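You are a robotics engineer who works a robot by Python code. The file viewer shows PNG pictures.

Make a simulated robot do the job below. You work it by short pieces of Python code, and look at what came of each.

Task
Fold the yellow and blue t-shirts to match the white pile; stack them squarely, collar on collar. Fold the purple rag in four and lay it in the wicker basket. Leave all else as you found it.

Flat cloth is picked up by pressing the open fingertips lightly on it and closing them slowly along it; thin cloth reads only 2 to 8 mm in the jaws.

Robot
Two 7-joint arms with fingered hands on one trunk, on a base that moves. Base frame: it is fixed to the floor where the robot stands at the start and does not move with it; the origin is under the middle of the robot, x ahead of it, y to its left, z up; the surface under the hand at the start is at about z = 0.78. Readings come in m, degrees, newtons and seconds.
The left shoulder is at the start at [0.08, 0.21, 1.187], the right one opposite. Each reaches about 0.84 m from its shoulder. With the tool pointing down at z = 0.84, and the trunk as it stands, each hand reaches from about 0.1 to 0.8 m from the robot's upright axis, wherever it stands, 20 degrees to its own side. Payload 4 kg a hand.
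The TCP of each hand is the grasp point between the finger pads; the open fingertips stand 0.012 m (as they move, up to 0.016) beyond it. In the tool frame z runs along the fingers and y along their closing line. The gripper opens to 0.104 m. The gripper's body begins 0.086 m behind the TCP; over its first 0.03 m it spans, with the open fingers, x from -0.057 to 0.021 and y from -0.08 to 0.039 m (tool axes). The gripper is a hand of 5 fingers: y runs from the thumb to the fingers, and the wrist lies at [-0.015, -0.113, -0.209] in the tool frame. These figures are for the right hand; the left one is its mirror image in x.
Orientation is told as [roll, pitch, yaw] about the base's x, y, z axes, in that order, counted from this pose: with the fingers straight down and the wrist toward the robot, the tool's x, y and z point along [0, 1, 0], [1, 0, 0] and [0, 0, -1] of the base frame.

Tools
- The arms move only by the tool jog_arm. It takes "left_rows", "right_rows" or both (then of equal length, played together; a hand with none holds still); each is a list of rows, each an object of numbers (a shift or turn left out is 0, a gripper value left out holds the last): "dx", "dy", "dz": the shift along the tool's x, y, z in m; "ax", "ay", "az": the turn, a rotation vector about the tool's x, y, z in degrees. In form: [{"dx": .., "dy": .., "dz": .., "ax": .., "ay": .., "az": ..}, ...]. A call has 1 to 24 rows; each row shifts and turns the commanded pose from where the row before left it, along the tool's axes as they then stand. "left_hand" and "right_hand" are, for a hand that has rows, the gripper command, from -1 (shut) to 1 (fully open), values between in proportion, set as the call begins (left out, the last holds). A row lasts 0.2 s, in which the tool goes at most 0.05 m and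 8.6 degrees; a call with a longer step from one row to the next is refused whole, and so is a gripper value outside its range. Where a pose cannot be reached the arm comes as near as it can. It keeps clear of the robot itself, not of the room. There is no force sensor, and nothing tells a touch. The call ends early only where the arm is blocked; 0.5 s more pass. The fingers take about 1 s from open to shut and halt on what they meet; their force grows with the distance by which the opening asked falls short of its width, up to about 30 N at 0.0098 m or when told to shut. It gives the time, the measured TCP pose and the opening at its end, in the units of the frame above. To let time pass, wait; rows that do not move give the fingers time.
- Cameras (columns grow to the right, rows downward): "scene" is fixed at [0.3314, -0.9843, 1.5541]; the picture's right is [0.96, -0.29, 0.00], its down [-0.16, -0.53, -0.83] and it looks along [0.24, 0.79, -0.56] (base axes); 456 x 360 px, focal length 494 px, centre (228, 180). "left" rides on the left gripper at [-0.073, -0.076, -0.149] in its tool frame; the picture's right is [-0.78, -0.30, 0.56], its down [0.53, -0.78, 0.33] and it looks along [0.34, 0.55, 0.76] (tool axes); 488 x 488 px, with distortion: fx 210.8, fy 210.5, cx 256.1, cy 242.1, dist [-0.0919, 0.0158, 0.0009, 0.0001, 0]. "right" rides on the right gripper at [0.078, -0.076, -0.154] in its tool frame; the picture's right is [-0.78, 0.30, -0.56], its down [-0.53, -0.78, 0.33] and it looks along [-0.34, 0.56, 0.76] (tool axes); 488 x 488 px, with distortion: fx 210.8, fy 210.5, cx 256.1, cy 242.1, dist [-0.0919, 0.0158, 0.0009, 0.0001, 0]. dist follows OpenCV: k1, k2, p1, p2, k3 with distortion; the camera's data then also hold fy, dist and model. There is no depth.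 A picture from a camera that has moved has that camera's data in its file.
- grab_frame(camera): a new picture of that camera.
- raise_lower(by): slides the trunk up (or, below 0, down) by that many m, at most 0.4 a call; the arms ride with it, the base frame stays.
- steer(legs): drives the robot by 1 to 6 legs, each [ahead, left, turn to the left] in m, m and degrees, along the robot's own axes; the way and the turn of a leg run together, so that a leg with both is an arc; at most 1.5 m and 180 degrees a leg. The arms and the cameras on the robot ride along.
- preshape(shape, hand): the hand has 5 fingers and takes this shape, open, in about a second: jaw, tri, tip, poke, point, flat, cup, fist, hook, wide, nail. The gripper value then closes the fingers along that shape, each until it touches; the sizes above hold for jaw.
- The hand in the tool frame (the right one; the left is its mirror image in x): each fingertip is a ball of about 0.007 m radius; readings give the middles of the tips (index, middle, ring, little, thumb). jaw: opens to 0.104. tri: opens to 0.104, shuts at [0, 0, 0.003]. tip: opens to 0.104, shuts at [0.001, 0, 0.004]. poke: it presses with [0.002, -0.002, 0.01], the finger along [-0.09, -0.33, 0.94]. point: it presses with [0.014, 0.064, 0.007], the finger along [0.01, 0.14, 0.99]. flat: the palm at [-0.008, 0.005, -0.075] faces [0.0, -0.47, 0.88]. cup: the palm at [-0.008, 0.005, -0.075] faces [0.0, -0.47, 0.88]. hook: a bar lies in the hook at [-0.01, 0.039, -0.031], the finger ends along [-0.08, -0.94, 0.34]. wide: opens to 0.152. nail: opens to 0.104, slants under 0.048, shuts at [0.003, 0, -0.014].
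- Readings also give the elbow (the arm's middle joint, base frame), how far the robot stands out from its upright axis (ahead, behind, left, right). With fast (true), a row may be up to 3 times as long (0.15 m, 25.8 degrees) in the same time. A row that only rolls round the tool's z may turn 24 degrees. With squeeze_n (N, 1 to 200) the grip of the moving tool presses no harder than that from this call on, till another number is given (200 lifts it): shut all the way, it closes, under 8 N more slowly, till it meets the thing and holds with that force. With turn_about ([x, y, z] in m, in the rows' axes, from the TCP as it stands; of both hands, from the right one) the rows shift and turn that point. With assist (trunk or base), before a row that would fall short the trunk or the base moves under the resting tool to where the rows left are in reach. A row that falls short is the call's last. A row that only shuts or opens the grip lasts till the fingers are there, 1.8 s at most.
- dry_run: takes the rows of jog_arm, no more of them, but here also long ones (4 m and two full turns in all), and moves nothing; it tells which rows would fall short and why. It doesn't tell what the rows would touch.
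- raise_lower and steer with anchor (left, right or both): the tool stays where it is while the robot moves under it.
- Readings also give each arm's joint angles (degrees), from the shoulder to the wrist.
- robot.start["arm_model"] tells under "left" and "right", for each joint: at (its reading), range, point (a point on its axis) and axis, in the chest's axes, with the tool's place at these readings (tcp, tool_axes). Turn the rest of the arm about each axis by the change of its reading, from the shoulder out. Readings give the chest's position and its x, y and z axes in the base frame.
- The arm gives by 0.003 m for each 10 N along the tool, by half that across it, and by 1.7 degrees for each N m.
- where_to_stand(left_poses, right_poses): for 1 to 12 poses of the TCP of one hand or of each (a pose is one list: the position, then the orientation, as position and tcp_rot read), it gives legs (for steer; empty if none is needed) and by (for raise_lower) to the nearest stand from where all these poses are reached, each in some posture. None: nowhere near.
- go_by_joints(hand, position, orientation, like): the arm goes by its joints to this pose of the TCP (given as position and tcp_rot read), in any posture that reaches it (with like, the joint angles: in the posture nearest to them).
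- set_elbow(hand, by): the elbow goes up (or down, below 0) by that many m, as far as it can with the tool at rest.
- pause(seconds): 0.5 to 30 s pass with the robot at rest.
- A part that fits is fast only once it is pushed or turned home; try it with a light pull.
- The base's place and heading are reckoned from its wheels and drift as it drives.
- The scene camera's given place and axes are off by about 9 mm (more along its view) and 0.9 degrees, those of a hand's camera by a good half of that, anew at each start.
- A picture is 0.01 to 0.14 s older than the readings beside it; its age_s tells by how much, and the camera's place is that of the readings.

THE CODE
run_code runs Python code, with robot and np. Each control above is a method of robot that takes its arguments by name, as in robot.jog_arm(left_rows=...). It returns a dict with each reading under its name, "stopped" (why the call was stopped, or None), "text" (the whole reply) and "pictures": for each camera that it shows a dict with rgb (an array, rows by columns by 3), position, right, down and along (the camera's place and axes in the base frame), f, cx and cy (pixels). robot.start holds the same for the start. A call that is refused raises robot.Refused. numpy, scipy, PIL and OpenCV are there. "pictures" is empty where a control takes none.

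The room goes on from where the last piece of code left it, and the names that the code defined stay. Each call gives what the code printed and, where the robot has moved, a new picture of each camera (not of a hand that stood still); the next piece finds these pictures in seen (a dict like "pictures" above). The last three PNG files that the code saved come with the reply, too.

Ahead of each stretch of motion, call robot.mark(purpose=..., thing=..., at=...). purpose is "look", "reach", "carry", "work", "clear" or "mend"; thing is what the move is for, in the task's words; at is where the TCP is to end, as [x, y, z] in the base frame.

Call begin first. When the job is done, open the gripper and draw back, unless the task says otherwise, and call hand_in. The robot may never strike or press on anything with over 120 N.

Request:
begin()

```text
The code runs in /workdir/runs/start0.
t: 0.0
left_position: [0.5126, 0.1943, 1.0183]
left_tcp_rot: [-0.1, 0.2, -0.1]
left_opening: 0.1036
left_shape: jaw
left_fingertips: [[-0.0055, 0.0577, 0.002], [0.0111, 0.0591, 0.0046], [0.0281, 0.0602, 0.0], [0.0425, 0.056, -0.0186], [-0.0003, -0.0594, 0.002]]
left_joint angles: [0.2, 43.4, -0.3, 108.2, 0.3, -114.7, 0.2]
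left_elbow: [0.272, 0.211, 0.956]
right_position: [0.5192, -0.2796, 0.92]
right_tcp_rot: [0.0, 0.1, 0.0]
right_opening: 0.1036
right_shape: jaw
right_fingertips: [[0.0054, 0.0579, 0.0033], [-0.0116, 0.0596, 0.0041], [-0.0281, 0.0589, 0.0004], [-0.0432, 0.0572, -0.0195], [0.0004, -0.0594, 0.002]]
right_joint angles: [8.0, 28.7, 8.3, 103.8, 6.0, -96.4, -14.0]
right_elbow: [0.206, -0.225, 0.915]
trunk travel left (down, up): [-0.562, 0.278]
robot x, y, heading: [-0.003, -0.0016, -0.1]
stands out: [0.6, 0.27, 0.28, 0.34]
chest position: [0.0031, -0.0002, 1.1873]
chest axes: [[1.0, 0.0, -0.0026], [0.0, 1.0, 0.0002], [0.0026, -0.0002, 1.0]]
at 0 s; pictures: scene, right, left
```

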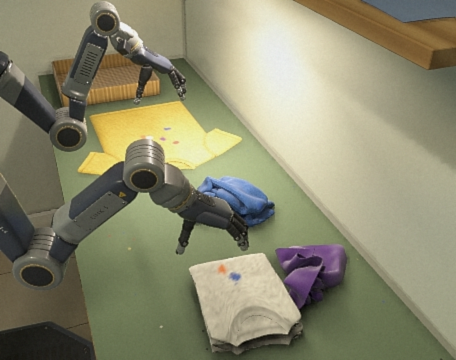

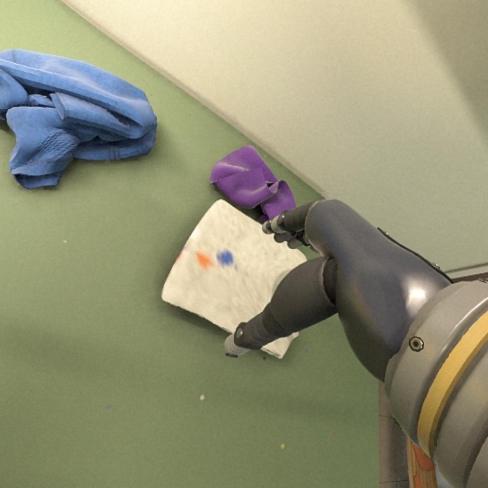

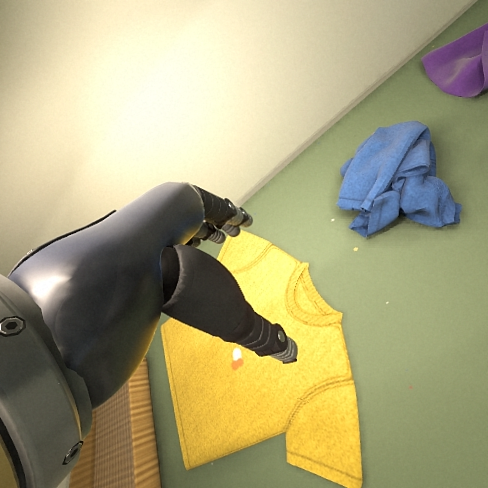

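```python
import numpy as np, cv2, json
from PIL import Image
from scipy.spatial.transform import Rotation as R
st=robot.start
print({k:(v if k not in('pictures','arm_model','text') else '...') for k,v in st.items()})
for k,p in st['pictures'].items():
    print(k,{a:b for a,b in p.items() if a!='rgb'})
print(st['arm_model'])
def up(img,s=3): return cv2.resize(img,None,fx=s,fy=s,interpolation=cv2.INTER_CUBIC)
for k,p in st['pictures'].items():
    Image.fromarray(up(np.array(p['rgb']).astype(np.uint8),3 if k=='scene' else 2)).save(f'{k}_0.png')
```

```text
{'stopped': None, 'text': '...', 't': 0.0, 'left_position': [0.5126, 0.1943, 1.0183], 'left_tcp_rot': [-0.1, 0.2, -0.1], 'left_opening': 0.1036, 'left_shape': 'jaw', 'left_fingertips': [[-0.0055, 0.0577, 0.002], [0.0111, 0.0591, 0.0046], [0.0281, 0.0602, 0.0], [0.0425, 0.056, -0.0186], [-0.0003, -0.0594, 0.002]], 'left_joint angles': [0.2, 43.4, -0.3, 108.2, 0.3, -114.7, 0.2], 'left_elbow': [0.272, 0.211, 0.956], 'right_position': [0.5192, -0.2796, 0.92], 'right_tcp_rot': [0.0, 0.1, 0.0], 'right_opening': 0.1036, 'right_shape': 'jaw', 'right_fingertips': [[0.0054, 0.0579, 0.0033], [-0.0116, 0.0596, 0.0041], [-0.0281, 0.0589, 0.0004], [-0.0432, 0.0572, -0.0195], [0.0004, -0.0594, 0.002]], 'right_joint angles': [8.0, 28.7, 8.3, 103.8, 6.0, -96.4, -14.0], 'right_elbow': [0.206, -0.225, 0.915], 'trunk travel left (down, up)': [-0.562, 0.278], 'robot x, y, heading': [-0.003, -0.0016, -0.1], 'stands out': [0.6, 0.27, 0.28, 0.34], 'chest position': [0.0031, -0.0002, 1.1873], 'chest axes': [[1.0, 0.0, -0.0026], [0.0, 1.0, 0.0002], [0.0026, -0.0002, 1.0]], 'pictures': '...', 'arm_model': '...'}
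scene {'position': array([ 0.3314, -0.9843,  1.5541]), 'right': array([ 0.9564, -0.2919,  0.    ]), 'down': array([-0.1627, -0.5331, -0.8303]), 'along': array([ 0.2424,  0.7941, -0.5574]), 'f': 494.5, 'cx': 228.0, 'cy': 180.0, 'age_s': 0.096}
right {'position': array([ 0.4441, -0.2016,  1.0748]), 'right': array([ 0.2967, -0.7752,  0.5576]), 'down': array([-0.7775, -0.5352, -0.3303]), 'along': array([ 0.5545, -0.3356, -0.7616]), 'f': 210.8, 'cx': 256.1, 'cy': 242.1, 'fy': 210.5, 'dist': array([-0.0919,  0.0158,  0.0009,  0.0001,  0.    ]), 'model': 'radial', 'age_s': 0.094}
left {'position': array([0.4376, 0.1218, 1.1678]), 'right': array([-0.298 , -0.7778, -0.5534]), 'down': array([-0.7795,  0.533 , -0.3291]), 'along': array([ 0.5509,  0.3334, -0.7651]), 'f': 210.8, 'cx': 256.1, 'cy': 242.1, 'fy': 210.5, 'dist': array([-0.0919,  0.0158,  0.0009,  0.0001,  0.    ]), 'model': 'radial', 'age_s': 0.095}
{'left': {'at': [0.22, 43.4, -0.29, 108.19, 0.3, -114.67, 0.19], 'range': [[-107.0, 107.0], [-66.0, 124.0], [-147.0, 147.0], [2.0, 147.0], [-164.0, 164.0], [-115.0, 115.0], [-172.0, 172.0]], 'point': [[0.0767, 0.2102, 0.0703], [0.0769, 0.2102, 0.0003], [0.1389, 0.2104, -0.065], [0.2691, 0.211, -0.2309], [0.2969, 0.2107, -0.1369], [0.3935, 0.2101, 0.0428], [0.4357, 0.2099, -0.0131]], 'axis': [[-0.0026, 0.0002, 1.0], [0.0038, -1.0, 0.0002], [-0.689, -0.0025, 0.7247], [0.0001, -1.0, -0.0033], [-0.4734, 0.0029, -0.8808], [-0.0046, -1.0, -0.0008], [-0.6028, 0.0021, 0.7979]], 'slides': [False, False, False, False, False, False, False], 'tcp': [0.5072, 0.1946, -0.1663], 'tool_axes': [[0.0019, 1.0, -0.0012], [1.0, -0.0019, 0.0012], [0.0012, -0.0012, -1.0]]}, 'right': {'at': [8.03, 28.69, 8.27, 103.79, 5.97, -96.45, -14.04], 'range': [[-107.0, 107.0], [-66.0, 124.0], [-147.0, 147.0],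 [2.0, 147.0], [-164.0, 164.0], [-115.0, 115.0], [-172.0, 172.0]], 'point': [[0.0767, -0.2098, 0.0703], [0.0769, -0.2098, 0.0003], [0.1199, -0.2159, -0.0785], [0.2034, -0.2247, -0.272], [0.2573, -0.2452, -0.1927], [0.4002, -0.2941, -0.0556], [0.4425, -0.2942, -0.1113]], 'axis': [[0.0026, -0.0002, -1.0], [-0.1398, -0.9902, -0.0002], [0.4776, -0.0672, -0.876], [-0.263, -0.9623, -0.0695], [0.7002, -0.24, 0.6724], [-0.1926, -0.9704, -0.1458], [0.6045, -0.0003, -0.7966]], 'slides': [False, False, False, False, False, False, False], 'tcp': [0.5143, -0.2792, -0.2644], 'tool_axes': [[-0.0006, 1.0, -0.0009], [1.0, 0.0006, 0.0033], [0.0033, -0.0009, -1.0]]}}
at 0 s; pictures: scene_0.png, right_0.png, left_0.png
```

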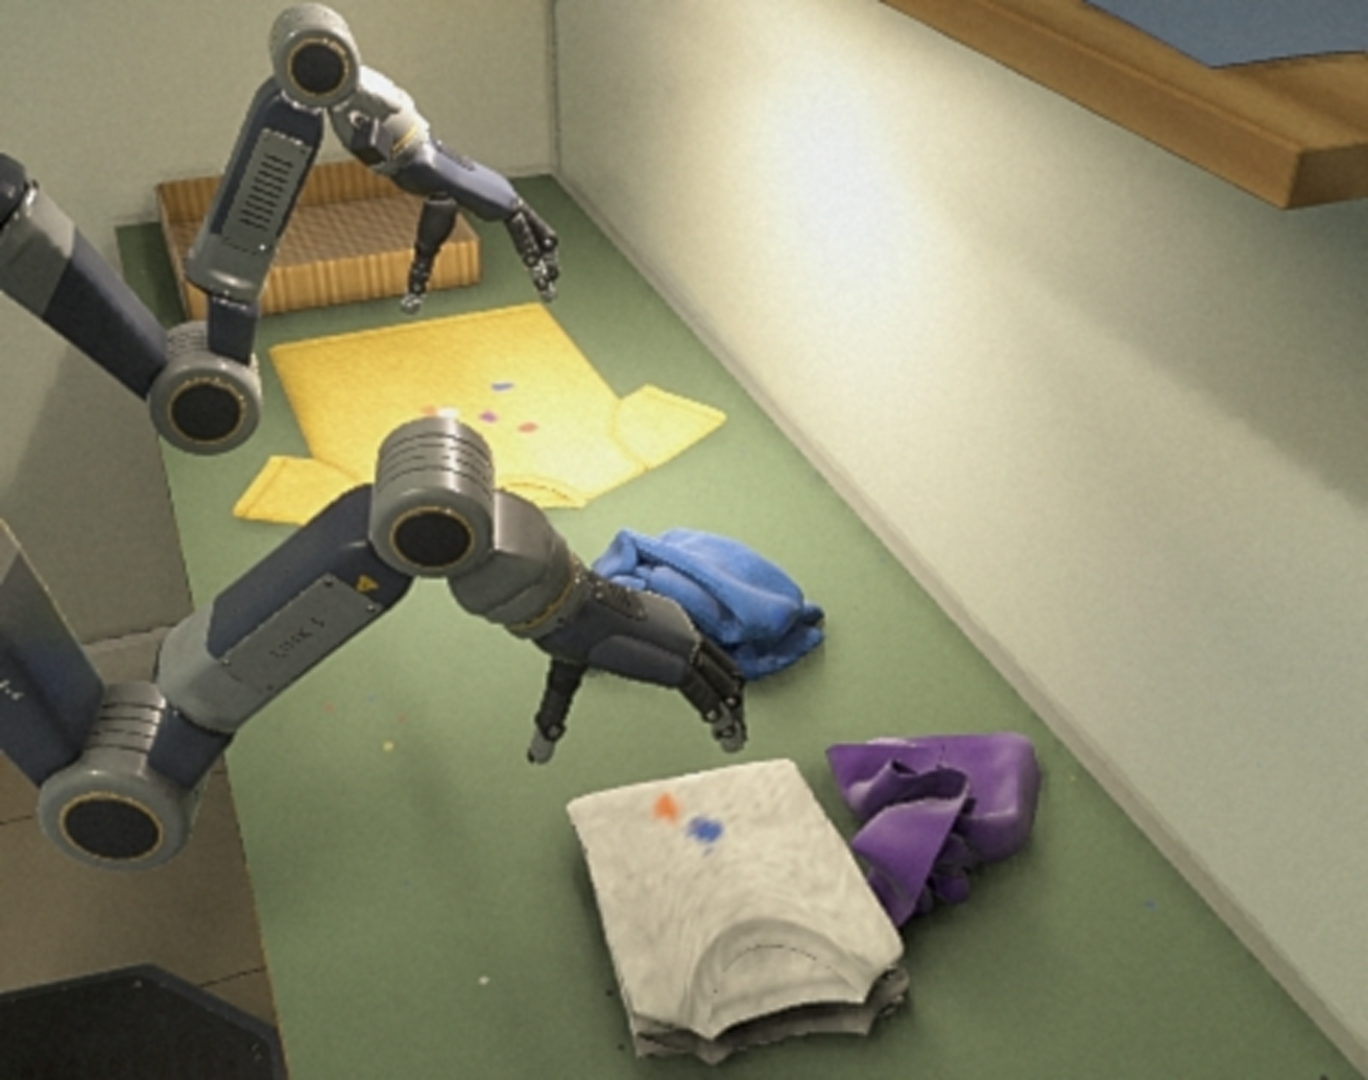

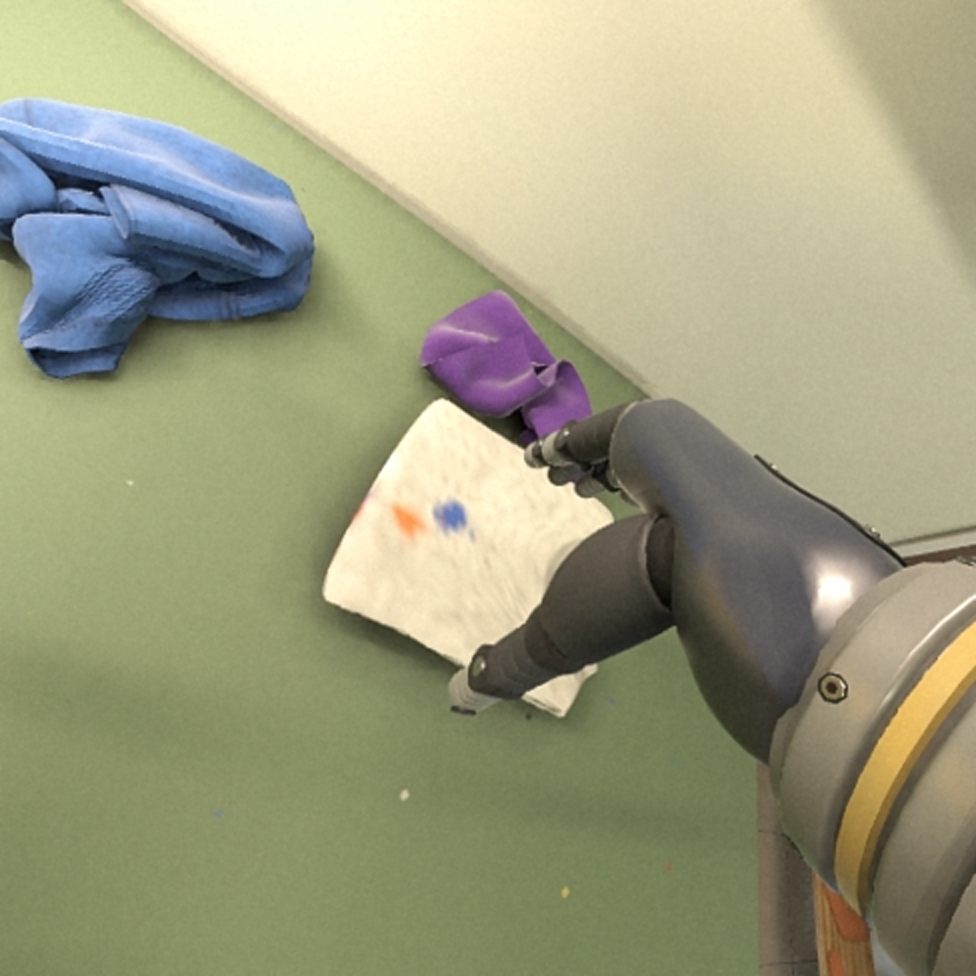

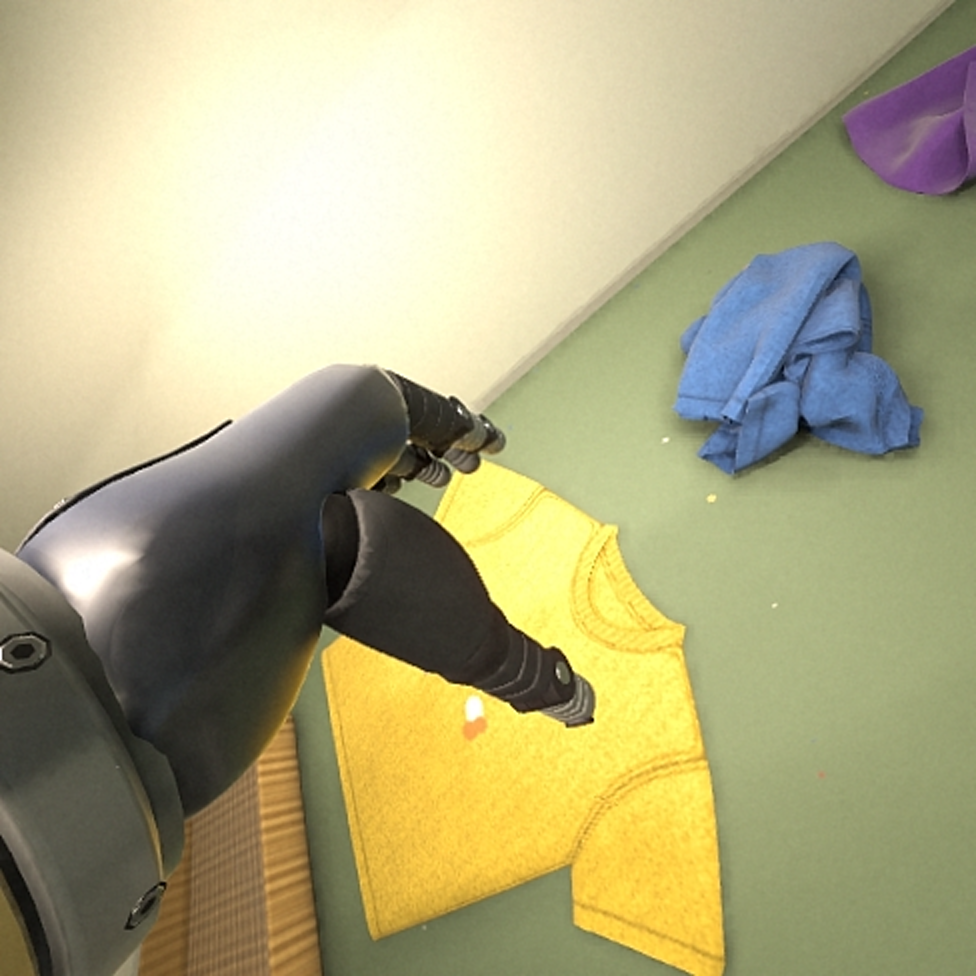

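```python
def proj(p,P):
    P=np.asarray(P,float); d=P-np.array(p['position'])
    z=d@np.array(p['along']); x=(d@np.array(p['right']))/z; y=(d@np.array(p['down']))/z
    bad=z<=0.01
    if 'dist' in p and p['dist'] is not None:
        k1,k2,p1,p2,k3=p['dist']; r2=x*x+y*y
        bad=bad|(r2>4.5)
        f=1+k1*r2+k2*r2*r2+k3*r2**3
        x,y=x*f+2*p1*x*y+p2*(r2+2*x*x), y*f+p1*(r2+2*y*y)+2*p2*x*y
    u=p['f']*x+p['cx']; v=p.get('fy',p['f'])*y+p['cy']
    u=np.where(bad,-1e4,u); v=np.where(bad,-1e4,v)
    return np.stack([u,v],-1)
def ray(p,u,v):
    x=(u-p['cx'])/p['f']; y=(v-p['cy'])/p.get('fy',p['f'])
    if 'dist' in p and p['dist'] is not None:
        K=np.array([[p['f'],0,p['cx']],[0,p.get('fy',p['f']),p['cy']],[0,0,1.]])
        x,y=cv2.undistortPointsIter(np.array([[[u,v]]],float),K,np.array(p['dist'],float),None,None,(3,100,1e-9))[0,0]
    d=np.array(p['along'])+x*np.array(p['right'])+y*np.array(p['down'])
    return d/np.linalg.norm(d)
def hit(p,u,v,z=0.78):
    d=ray(p,u,v); o=np.array(p['position']); return o+d*(z-o[2])/d[2]
def tri(*obs):
    A=np.zeros((3,3));b=np.zeros(3)
    for p,u,v in obs:
        d=ray(p,u,v);M=np.eye(3)-np.outer(d,d);A+=M;b+=M@np.array(p['position'])
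    X=np.linalg.solve(A,b)
    return X,[round(float(np.linalg.norm(np.cross(X-np.array(p['position']),ray(p,u,v)))),4) for p,u,v in obs]
def ortho(p,xr=(0.2,0.95),yr=(-0.7,1.1),z=0.78,res=0.0015,grid=0.1,marks=None):
    # picture: up = +x, left = +y
    xs=np.arange(xr[1],xr[0],-res); ys=np.arange(yr[1],yr[0],-res)
    X,Y=np.meshgrid(xs,ys,indexing='ij')
    uv=proj(p,np.stack([X,Y,np.full_like(X,z)],-1)).astype(np.float32)
    im=cv2.remap(np.array(p['rgb']).astype(np.uint8),uv[...,0],uv[...,1],cv2.INTER_CUBIC)
    im=np.ascontiguousarray(im)
    if grid:
        ov=im.copy()
        for x in np.arange(np.ceil(xr[0]/grid)*grid,xr[1],grid):
            r=int(round((xr[1]-x)/res)); cv2.line(ov,(0,r),(im.shape[1],r),(255,255,255),1)
        for y in np.arange(np.ceil(yr[0]/grid)*grid,yr[1],grid):
            c=int(round((yr[1]-y)/res)); cv2.line(ov,(c,0),(c,im.shape[0]),(255,255,255),1)
        im=cv2.addWeighted(ov,0.35,im,0.65,0)
        for x in np.arange(np.ceil(xr[0]/grid)*grid,xr[1],grid):
            r=int(round((xr[1]-x)/res)); cv2.putText(im,f'{x:.2f}',(2,r-2),0,0.4,(255,0,0),1)
        for y in np.arange(np.ceil(yr[0]/grid)*grid,yr[1],grid):
            c=int(round((yr[1]-y)/res)); cv2.putText(im,f'{y:.2f}',(c+2,12),0,0.4,(255,0,0),1)
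    if marks is not None:
        for m in marks:
            cv2.drawMarker(im,(int(round((yr[1]-m[1])/res)),int(round((xr[1]-m[0])/res))),(255,0,0),0,9,1)
    return im
def save(im,n): Image.fromarray(im).save(n)
P0=st['pictures']
for k in P0: save(ortho(P0[k]),f'o_{k}.png')
```

```text
at 0 s; pictures: o_scene.png, o_right.png, o_left.png
```

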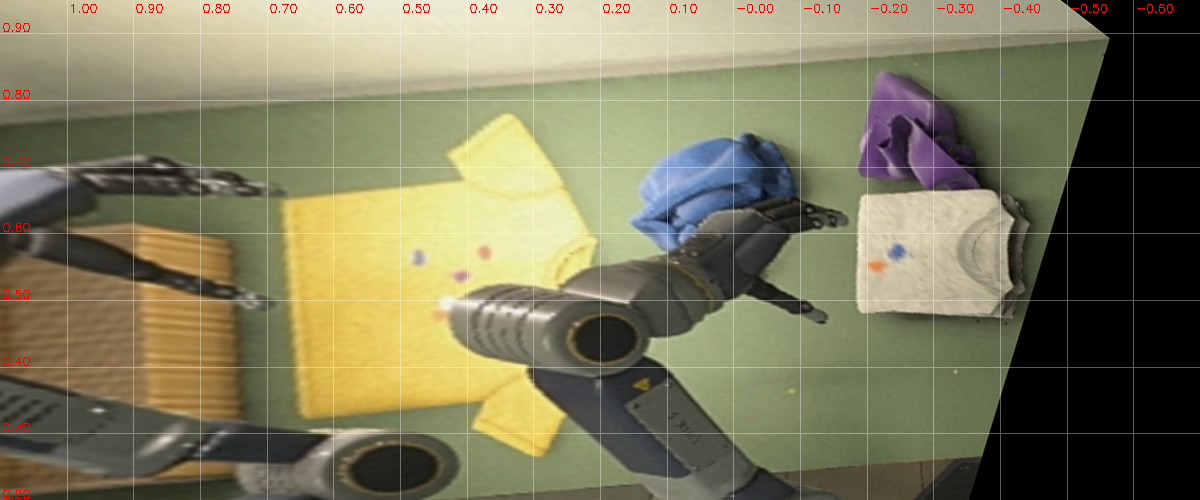

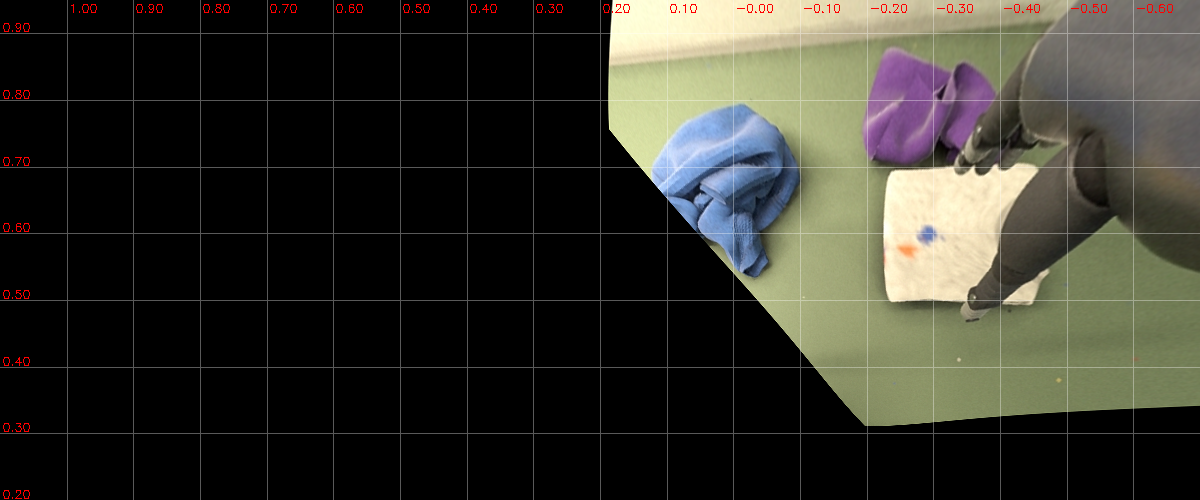

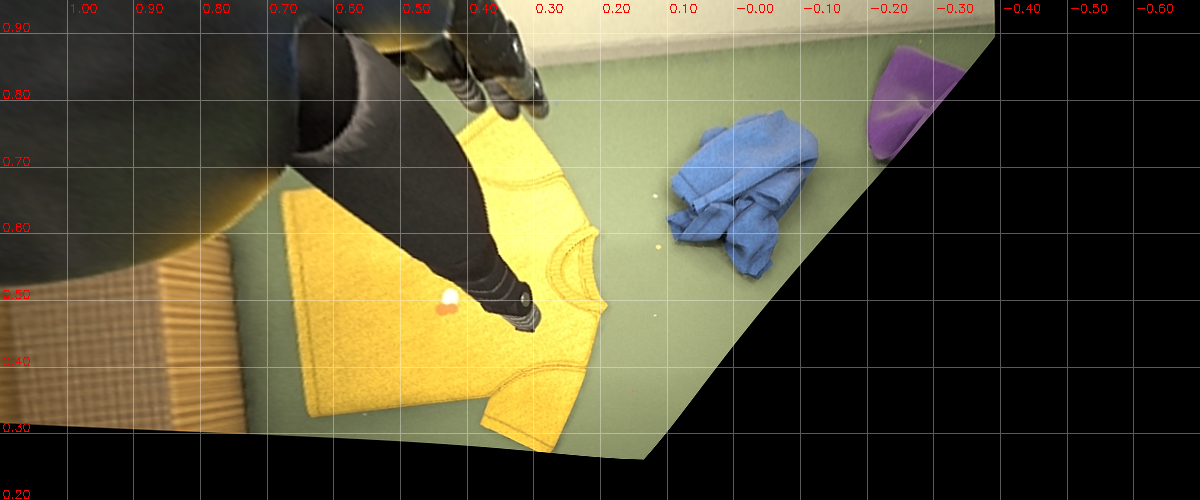

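```python
import os
print(os.cpu_count())
def crop(p,u0,v0,u1,v1,s=6,ticks=10):
    im=np.array(p['rgb']).astype(np.uint8)[v0:v1,u0:u1]
    im=np.ascontiguousarray(cv2.resize(im,None,fx=s,fy=s,interpolation=cv2.INTER_CUBIC))
    if ticks:
        for u in range((u0//ticks+1)*ticks,u1,ticks):
            c=int((u-u0+0.5)*s); cv2.line(im,(c,0),(c,6),(255,0,0),1)
            if u%(2*ticks)==0: cv2.putText(im,str(u),(c-10,18),0,0.4,(255,0,0),1)
        for v in range((v0//ticks+1)*ticks,v1,ticks):
            r=int((v-v0+0.5)*s); cv2.line(im,(0,r),(6,r),(255,0,0),1)
            if v%(2*ticks)==0: cv2.putText(im,str(v),(8,r+4),0,0.4,(255,0,0),1)
    return im
save(crop(P0['scene'],170,230,360,360,6),'a.png')
save(crop(P0['left'],150,210,380,488,4),'b.png')
save(crop(P0['right'],140,130,330,380,4),'c.png')
```

```text
2
at 0 s; pictures: a.png, b.png, c.png
```

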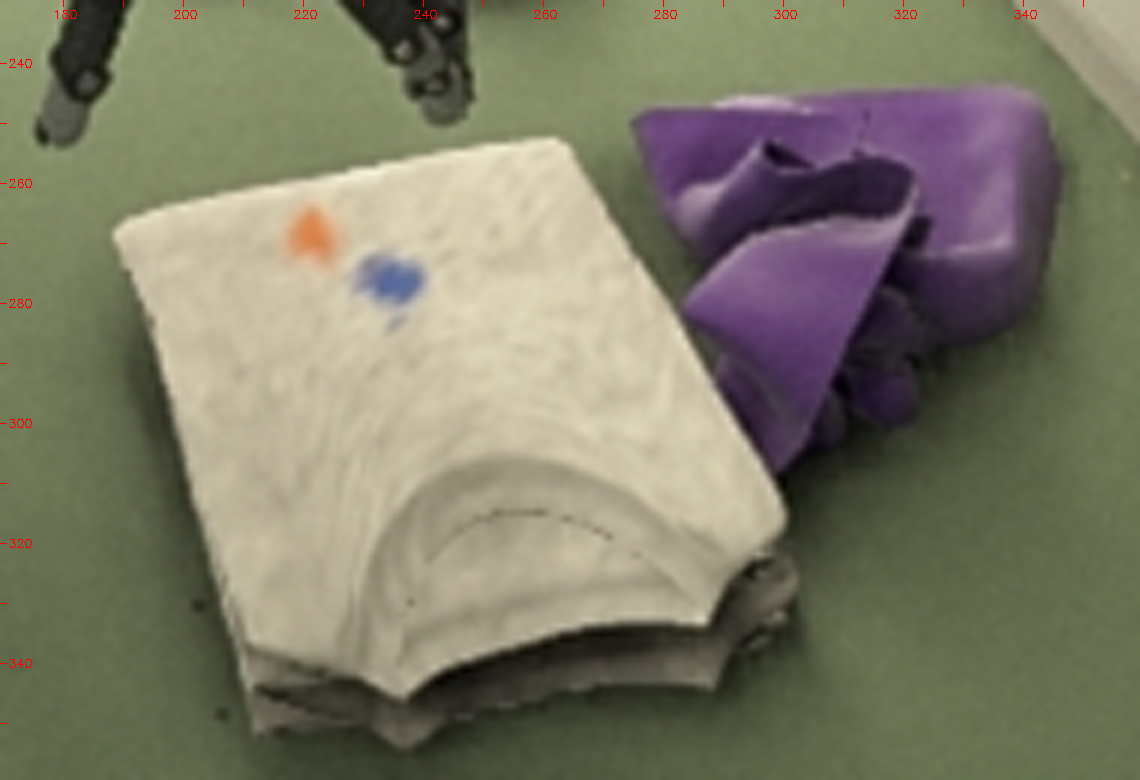

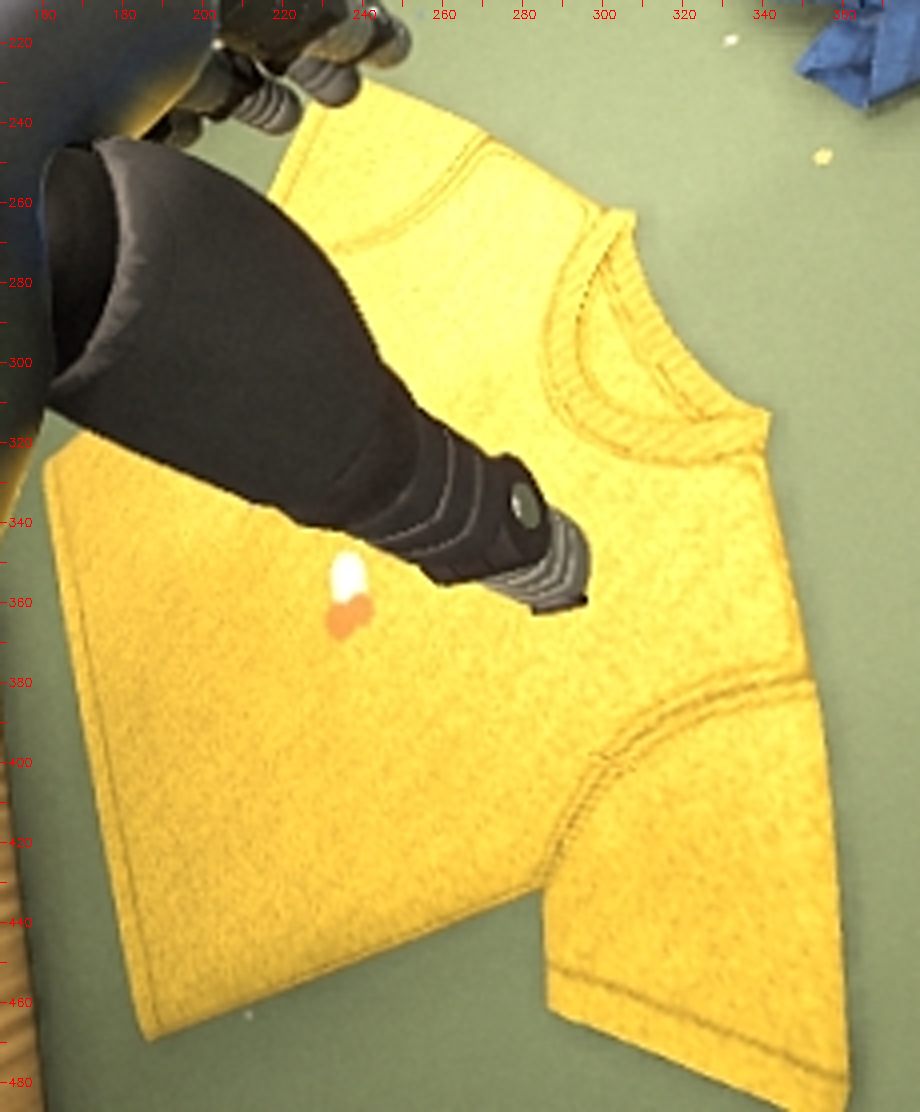

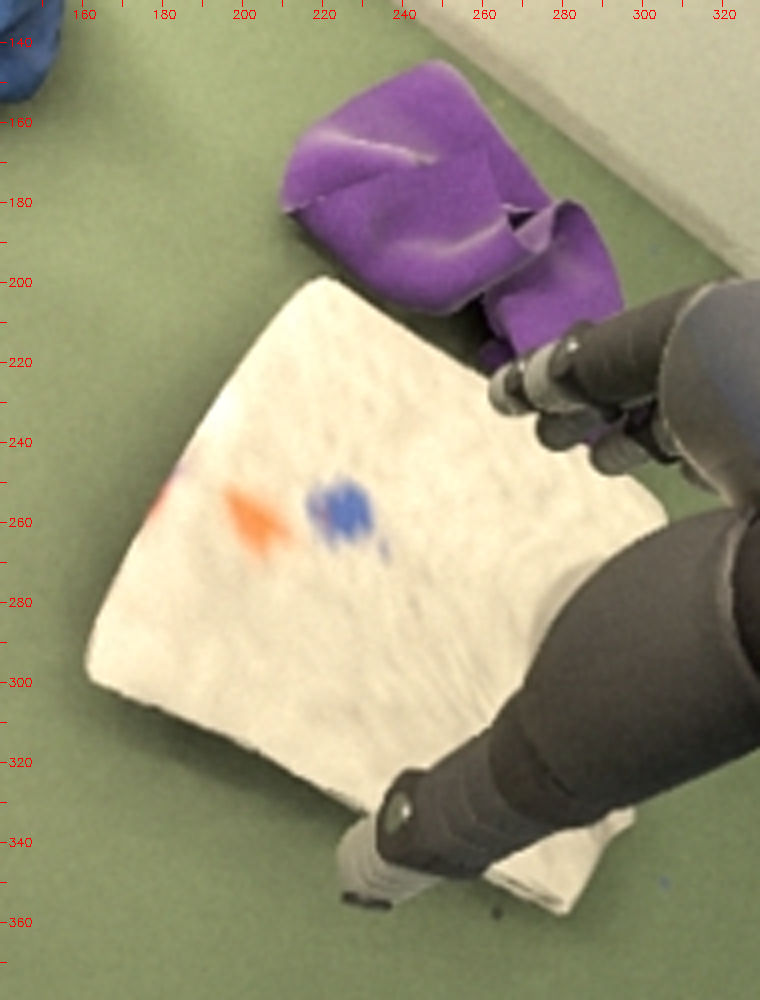

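```python
from scipy.optimize import least_squares
R0=np.array([[0,1,0],[1,0,0],[0,0,-1.]]).T
def rotm(rpy): return R.from_euler('xyz',rpy,degrees=True).as_matrix()@R0
def rpy_of(M): return R.from_matrix(M@R0.T).as_euler('xyz',degrees=True)
def adj(p,c):
    q=dict(p); M=np.stack([p['right'],p['down'],p['along']],1)
    u,_,vt=np.linalg.svd(M); M=u@vt
    q['position']=np.array(p['position'])+M@c[:3]
    M=M@R.from_rotvec(np.radians(c[3:6])).as_matrix()
    q['right'],q['down'],q['along']=M[:,0],M[:,1],M[:,2]
    return q
def s3(x,y): return ((x+0.5)/3-0.5,(y+0.5)/3-0.5)
obs=[ # (height above the table or None, {cam:(u,v)})
 (0.003,{'scene':s3(270,348),'left':(187,469)}),
 (0.003,{'scene':s3(541,303),'left':(160.3,325)}),
 (0.003,{'scene':s3(272,457),'left':(286.5,462)}),
 (0.003,{'scene':s3(586,505),'left':(308,262)}),
 (0.003,{'scene':s3(648,468),'left':(271,243)}),
 (0.0,{'scene':s3(483,980),'right':(202,397.3)}),
 (0.0,{'scene':s3(1150,905),'right':(303,192)}),
 (0.0,{'scene':s3(1072,777),'right':(264,155),'left':(433,46)}),
 (0.0,{'scene':(206.5,348.5),'right':(263.5,357.5)}),
 (0.0,{'scene':s3(407,883),'right':(108,407)}),
 (None,{'scene':(235,276),'right':(224.5,257.5)}),
 (None,{'scene':(221.3,269),'right':(203,260)}),
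 (None,{'scene':(275,249.5),'right':(211,182)}),
]
tips=[]
for h,pts in (('right',{4:(179.8,250)}),('left',{4:s3(411,303)})):
    M=rotm(st[h+'_tcp_rot'])
    for i,uv in pts.items(): tips.append((np.array(st[h+'_position'])+M@np.array(st[h+'_fingertips'][i]),uv))
print([ (proj(P0['scene'],X).round(1),uv) for X,uv in tips])
cams=['scene','left','right']
def res(v):
    C={k:adj(P0[k],v[6*i:6*i+6]) for i,k in enumerate(cams)}; zt=v[18]; X=v[19:].reshape(-1,3); r=[]
    for (h,o),x in zip(obs,X):
        for k,uv in o.items(): r+=list((proj(C[k],x)-uv)/0.6)
        if h is not None: r.append((x[2]-zt-h)/0.001)
    for x,uv in tips: r+=list((proj(C['scene'],x)-uv)/1.0)
    r+=list(v[0:3]/np.array([.005,.005,.009]))+list(v[3:6]/0.6)
    for i in (6,12): r+=list(v[i:i+3]/.003)+list(v[i+3:i+6]/0.35)
    r.append((zt-0.78)/0.008)
    return np.array(r)
X0=[tri(*[(P0[k],*uv) for k,uv in o.items()])[0] for h,o in obs]
s=least_squares(res,np.r_[np.zeros(18),0.78,np.ravel(X0)],x_scale=np.r_[[.01]*3,[1]*3,[.01]*3,[1]*3,[.01]*3,[1]*3,[.01]*(1+3*len(obs))],loss='soft_l1')
print(s.x[:18].reshape(3,6).round(4),s.x[18]); print(s.x[19:].reshape(-1,3).round(3)); print(res(s.x).round(1))
CAL={k:s.x[6*i:6*i+6] for i,k in enumerate(cams)}
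```

```text
[(array([184.6, 248.7]), (179.8, 250)), (array([139.1, 101.2]), (136.66666666666666, 100.66666666666667))]
[[ 2.900e-03 -3.500e-03 -1.100e-03  2.320e-02  2.937e-01 -9.526e-01]
 [ 3.400e-03  9.000e-04  5.300e-03 -1.165e-01  1.306e-01  2.978e-01]
 [-4.000e-04  2.000e-03 -4.100e-03 -2.579e-01 -2.491e-01  2.060e-02]] 0.7832013577486641
[[ 0.331  0.617  0.786]
 [ 0.658  0.659  0.786]
 [ 0.318  0.374  0.786]
 [ 0.6    0.198  0.786]
 [ 0.681  0.251  0.786]
 [ 0.405 -0.336  0.783]
 [ 0.859 -0.399  0.783]
 [ 0.871 -0.269  0.783]
 [ 0.478 -0.411  0.783]
 [ 0.37  -0.239  0.783]
 [ 0.574 -0.278  0.816]
 [ 0.553 -0.252  0.819]
 [ 0.692 -0.205  0.797]]
[-0.6  0.5 -0.2 -0.2  0.1  0.5  0.2 -0.   0.4  0.1 -0.2 -1.   0.2 -0.1
 -0.2 -1.3  0.4 -0.3 -0.6 -0.   1.  -0.5  0.4  0.6  0.   0.1 -0.2  0.1
  0.1 -0.2  0.2 -0.  -0.5  0.3  0.3  0.3 -0.2  0.   0.   0.2  0.3  0.1
  0.3 -0.2 -0.   0.3 -0.2 -0.  -0.1  0.   0.  -0.  -0.2  0.2  0.1 -0.2
  0.5 -0.3 -0.1  0.3 -0.6  0.9  0.2 -0.7 -0.4 -0.1  0.   0.6  0.6 -0.7
 -0.1  0.   0.5 -1.6  1.1  0.3  1.8 -0.3  0.4  0.9 -0.1  0.7 -1.4 -0.7
 -0.7  0.1  0.4]
at 0 s; pictures: none, as the robot has not moved
```

```python
ZT=0.782
def cal(pics): return {k:adj(p,CAL[k]) for k,p in pics.items()}
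C0=cal(P0)
save(ortho(C0['scene'],z=ZT,xr=(0.15,0.95),yr=(-0.6,1.2)),'a.png')
save(ortho(C0['left'],z=ZT+.003,xr=(0.22,0.9),yr=(-0.2,0.8),res=0.0008,grid=0.05),'b.png')
save(np.hstack([ortho(C0[k],z=0.818,xr=(0.42,0.9),yr=(-0.5,-0.12),res=0.0007,grid=0.05) for k in('scene','right')]),'c.png')
for n,uv in dict(edge1=s3(117,228),edge2=s3(160,440),edge3=s3(228,770),edge4=s3(288,1075),back1=s3(553,176),back2=s3(1330,1060),b1=s3(192,318),b2=s3(480,283)).items(): print(n,hit(C0['scene'],*uv,ZT).round(3))
for zz in (0.83,0.84,0.85,0.86):
  print(zz,[hit(C0['scene'],*s3(*uv),zz).round(3) for uv in ((157,183),(478,238),(355,162))])
```

```text
edge1 [0.158 1.046 0.782]
edge2 [0.209 0.442 0.782]
edge3 [ 0.255 -0.087  0.782]
edge4 [ 0.279 -0.375  0.782]
back1 [0.769 1.098 0.782]
back2 [ 0.9   -0.541  0.782]
b1 [0.248 0.733 0.782]
b2 [0.597 0.747 0.782]
0.83 [array([0.218, 1.073, 0.83 ]), array([0.603, 0.776, 0.83 ]), array([0.484, 1.091, 0.83 ])]
0.84 [array([0.219, 1.044, 0.84 ]), array([0.599, 0.752, 0.84 ]), array([0.482, 1.062, 0.84 ])]
0.85 [array([0.221, 1.016, 0.85 ]), array([0.595, 0.728, 0.85 ]), array([0.48 , 1.034, 0.85 ])]
0.86 [array([0.223, 0.988, 0.86 ]), array([0.592, 0.703, 0.86 ]), array([0.478, 1.005, 0.86 ])]
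at 0 s; pictures: a.png, b.png, c.png
```

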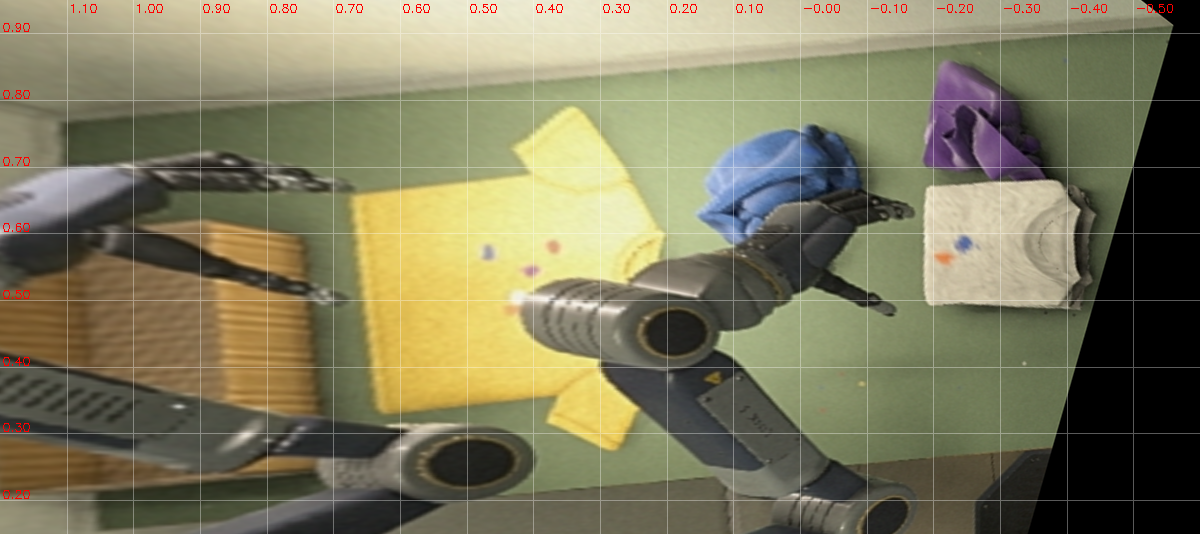

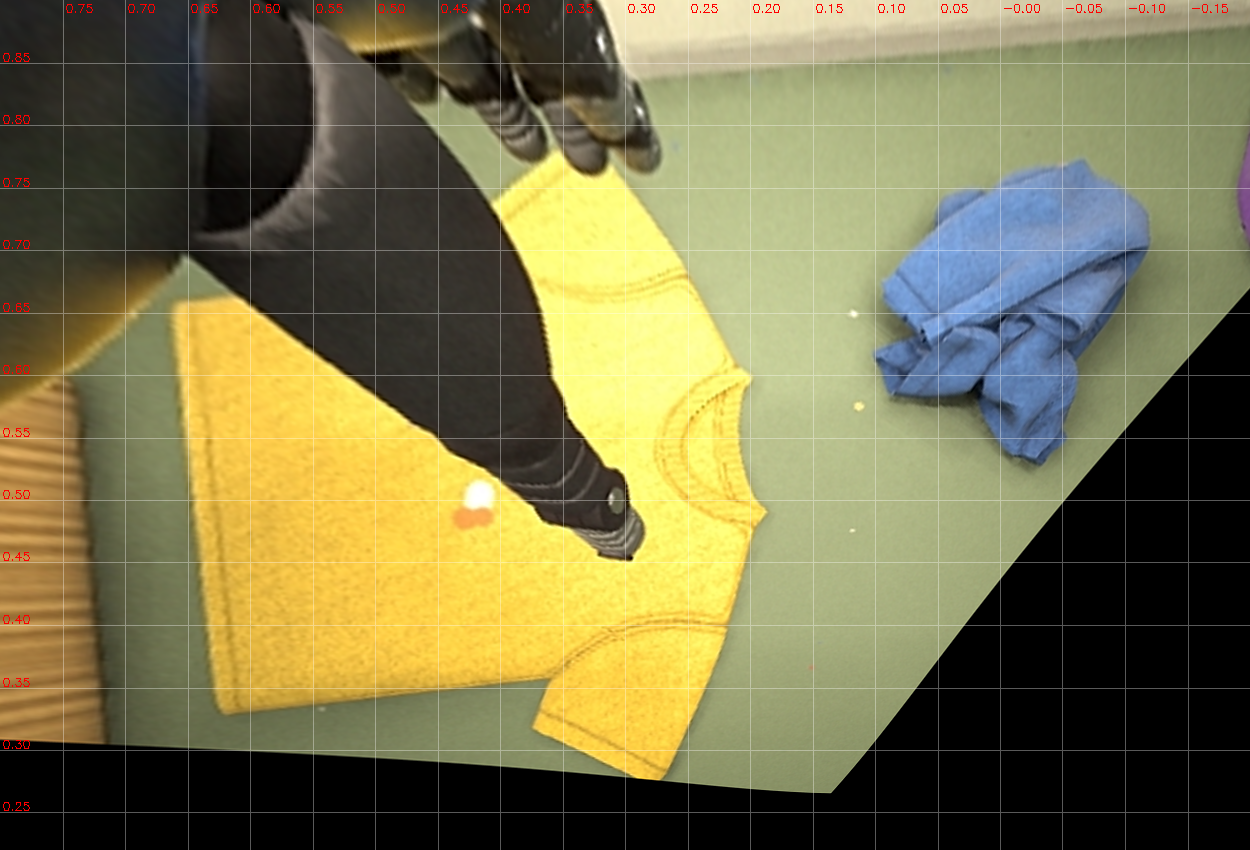

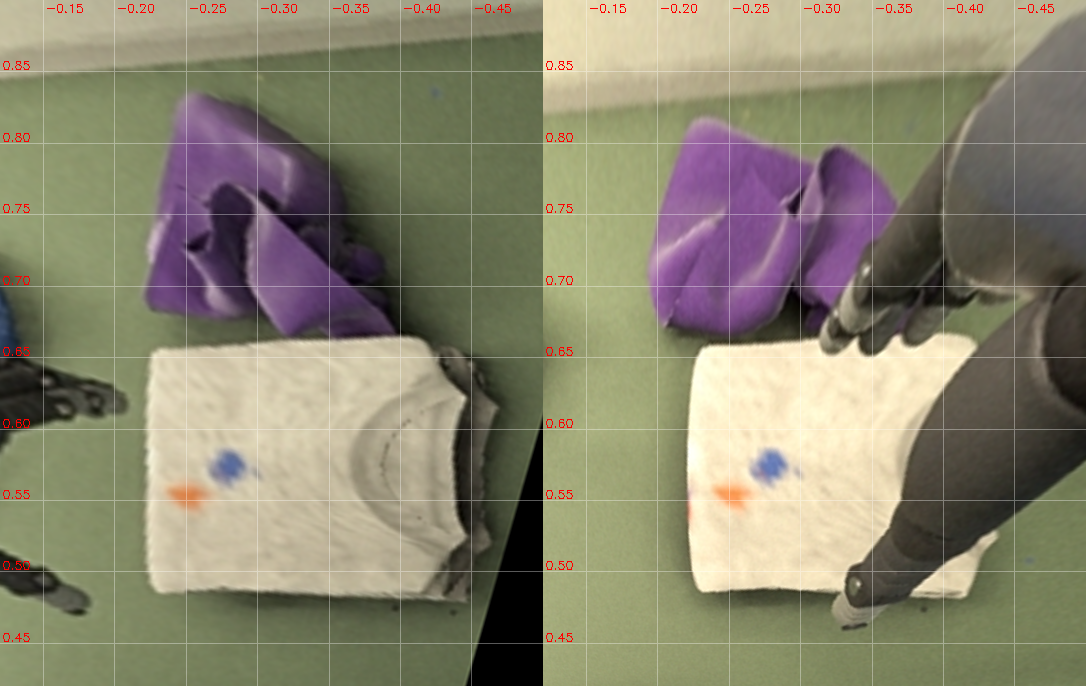

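```python
def wallview(p,res=0.002):
    ys=np.arange(1.3,-1.0,-res); zs=np.arange(1.7,0.75,-res)
    Z,Y=np.meshgrid(zs,ys,indexing='ij'); X=0.868-0.08*Y
    uv=proj(p,np.stack([X,Y,Z],-1)).astype(np.float32)
    im=np.ascontiguousarray(cv2.remap(np.array(p['rgb']).astype(np.uint8),uv[...,0],uv[...,1],cv2.INTER_LINEAR))
    for z in np.arange(0.8,1.7,0.1): cv2.putText(im,f'-{z:.1f}',(0,int((1.7-z)/res)+4),0,0.4,(255,0,0),1)
    for y in np.arange(-0.8,1.3,0.2): cv2.putText(im,f'|{y:.1f}',(int((1.3-y)/res),12),0,0.4,(255,0,0),1)
    return im
save(np.vstack([wallview(C0[k]) for k in C0]),'a.png')
for zz in (1.28,1.32,1.36,1.40):
    print(zz,[hit(C0['scene'],*s3(*uv),zz).round(3) for uv in ((880,2),(1285,208),(1366,200))])
```

```text
1.28 [array([0.802, 0.058, 1.28 ]), array([ 0.844, -0.376,  1.28 ]), array([ 0.893, -0.376,  1.28 ])]
1.32 [array([ 0.735, -0.092,  1.32 ]), array([ 0.77 , -0.463,  1.32 ]), array([ 0.812, -0.464,  1.32 ])]
1.36 [array([ 0.668, -0.242,  1.36 ]), array([ 0.697, -0.551,  1.36 ]), array([ 0.732, -0.552,  1.36 ])]
1.4 [array([ 0.6  , -0.392,  1.4  ]), array([ 0.624, -0.639,  1.4  ]), array([ 0.651, -0.639,  1.4  ])]
at 0 s; pictures: a.png
```

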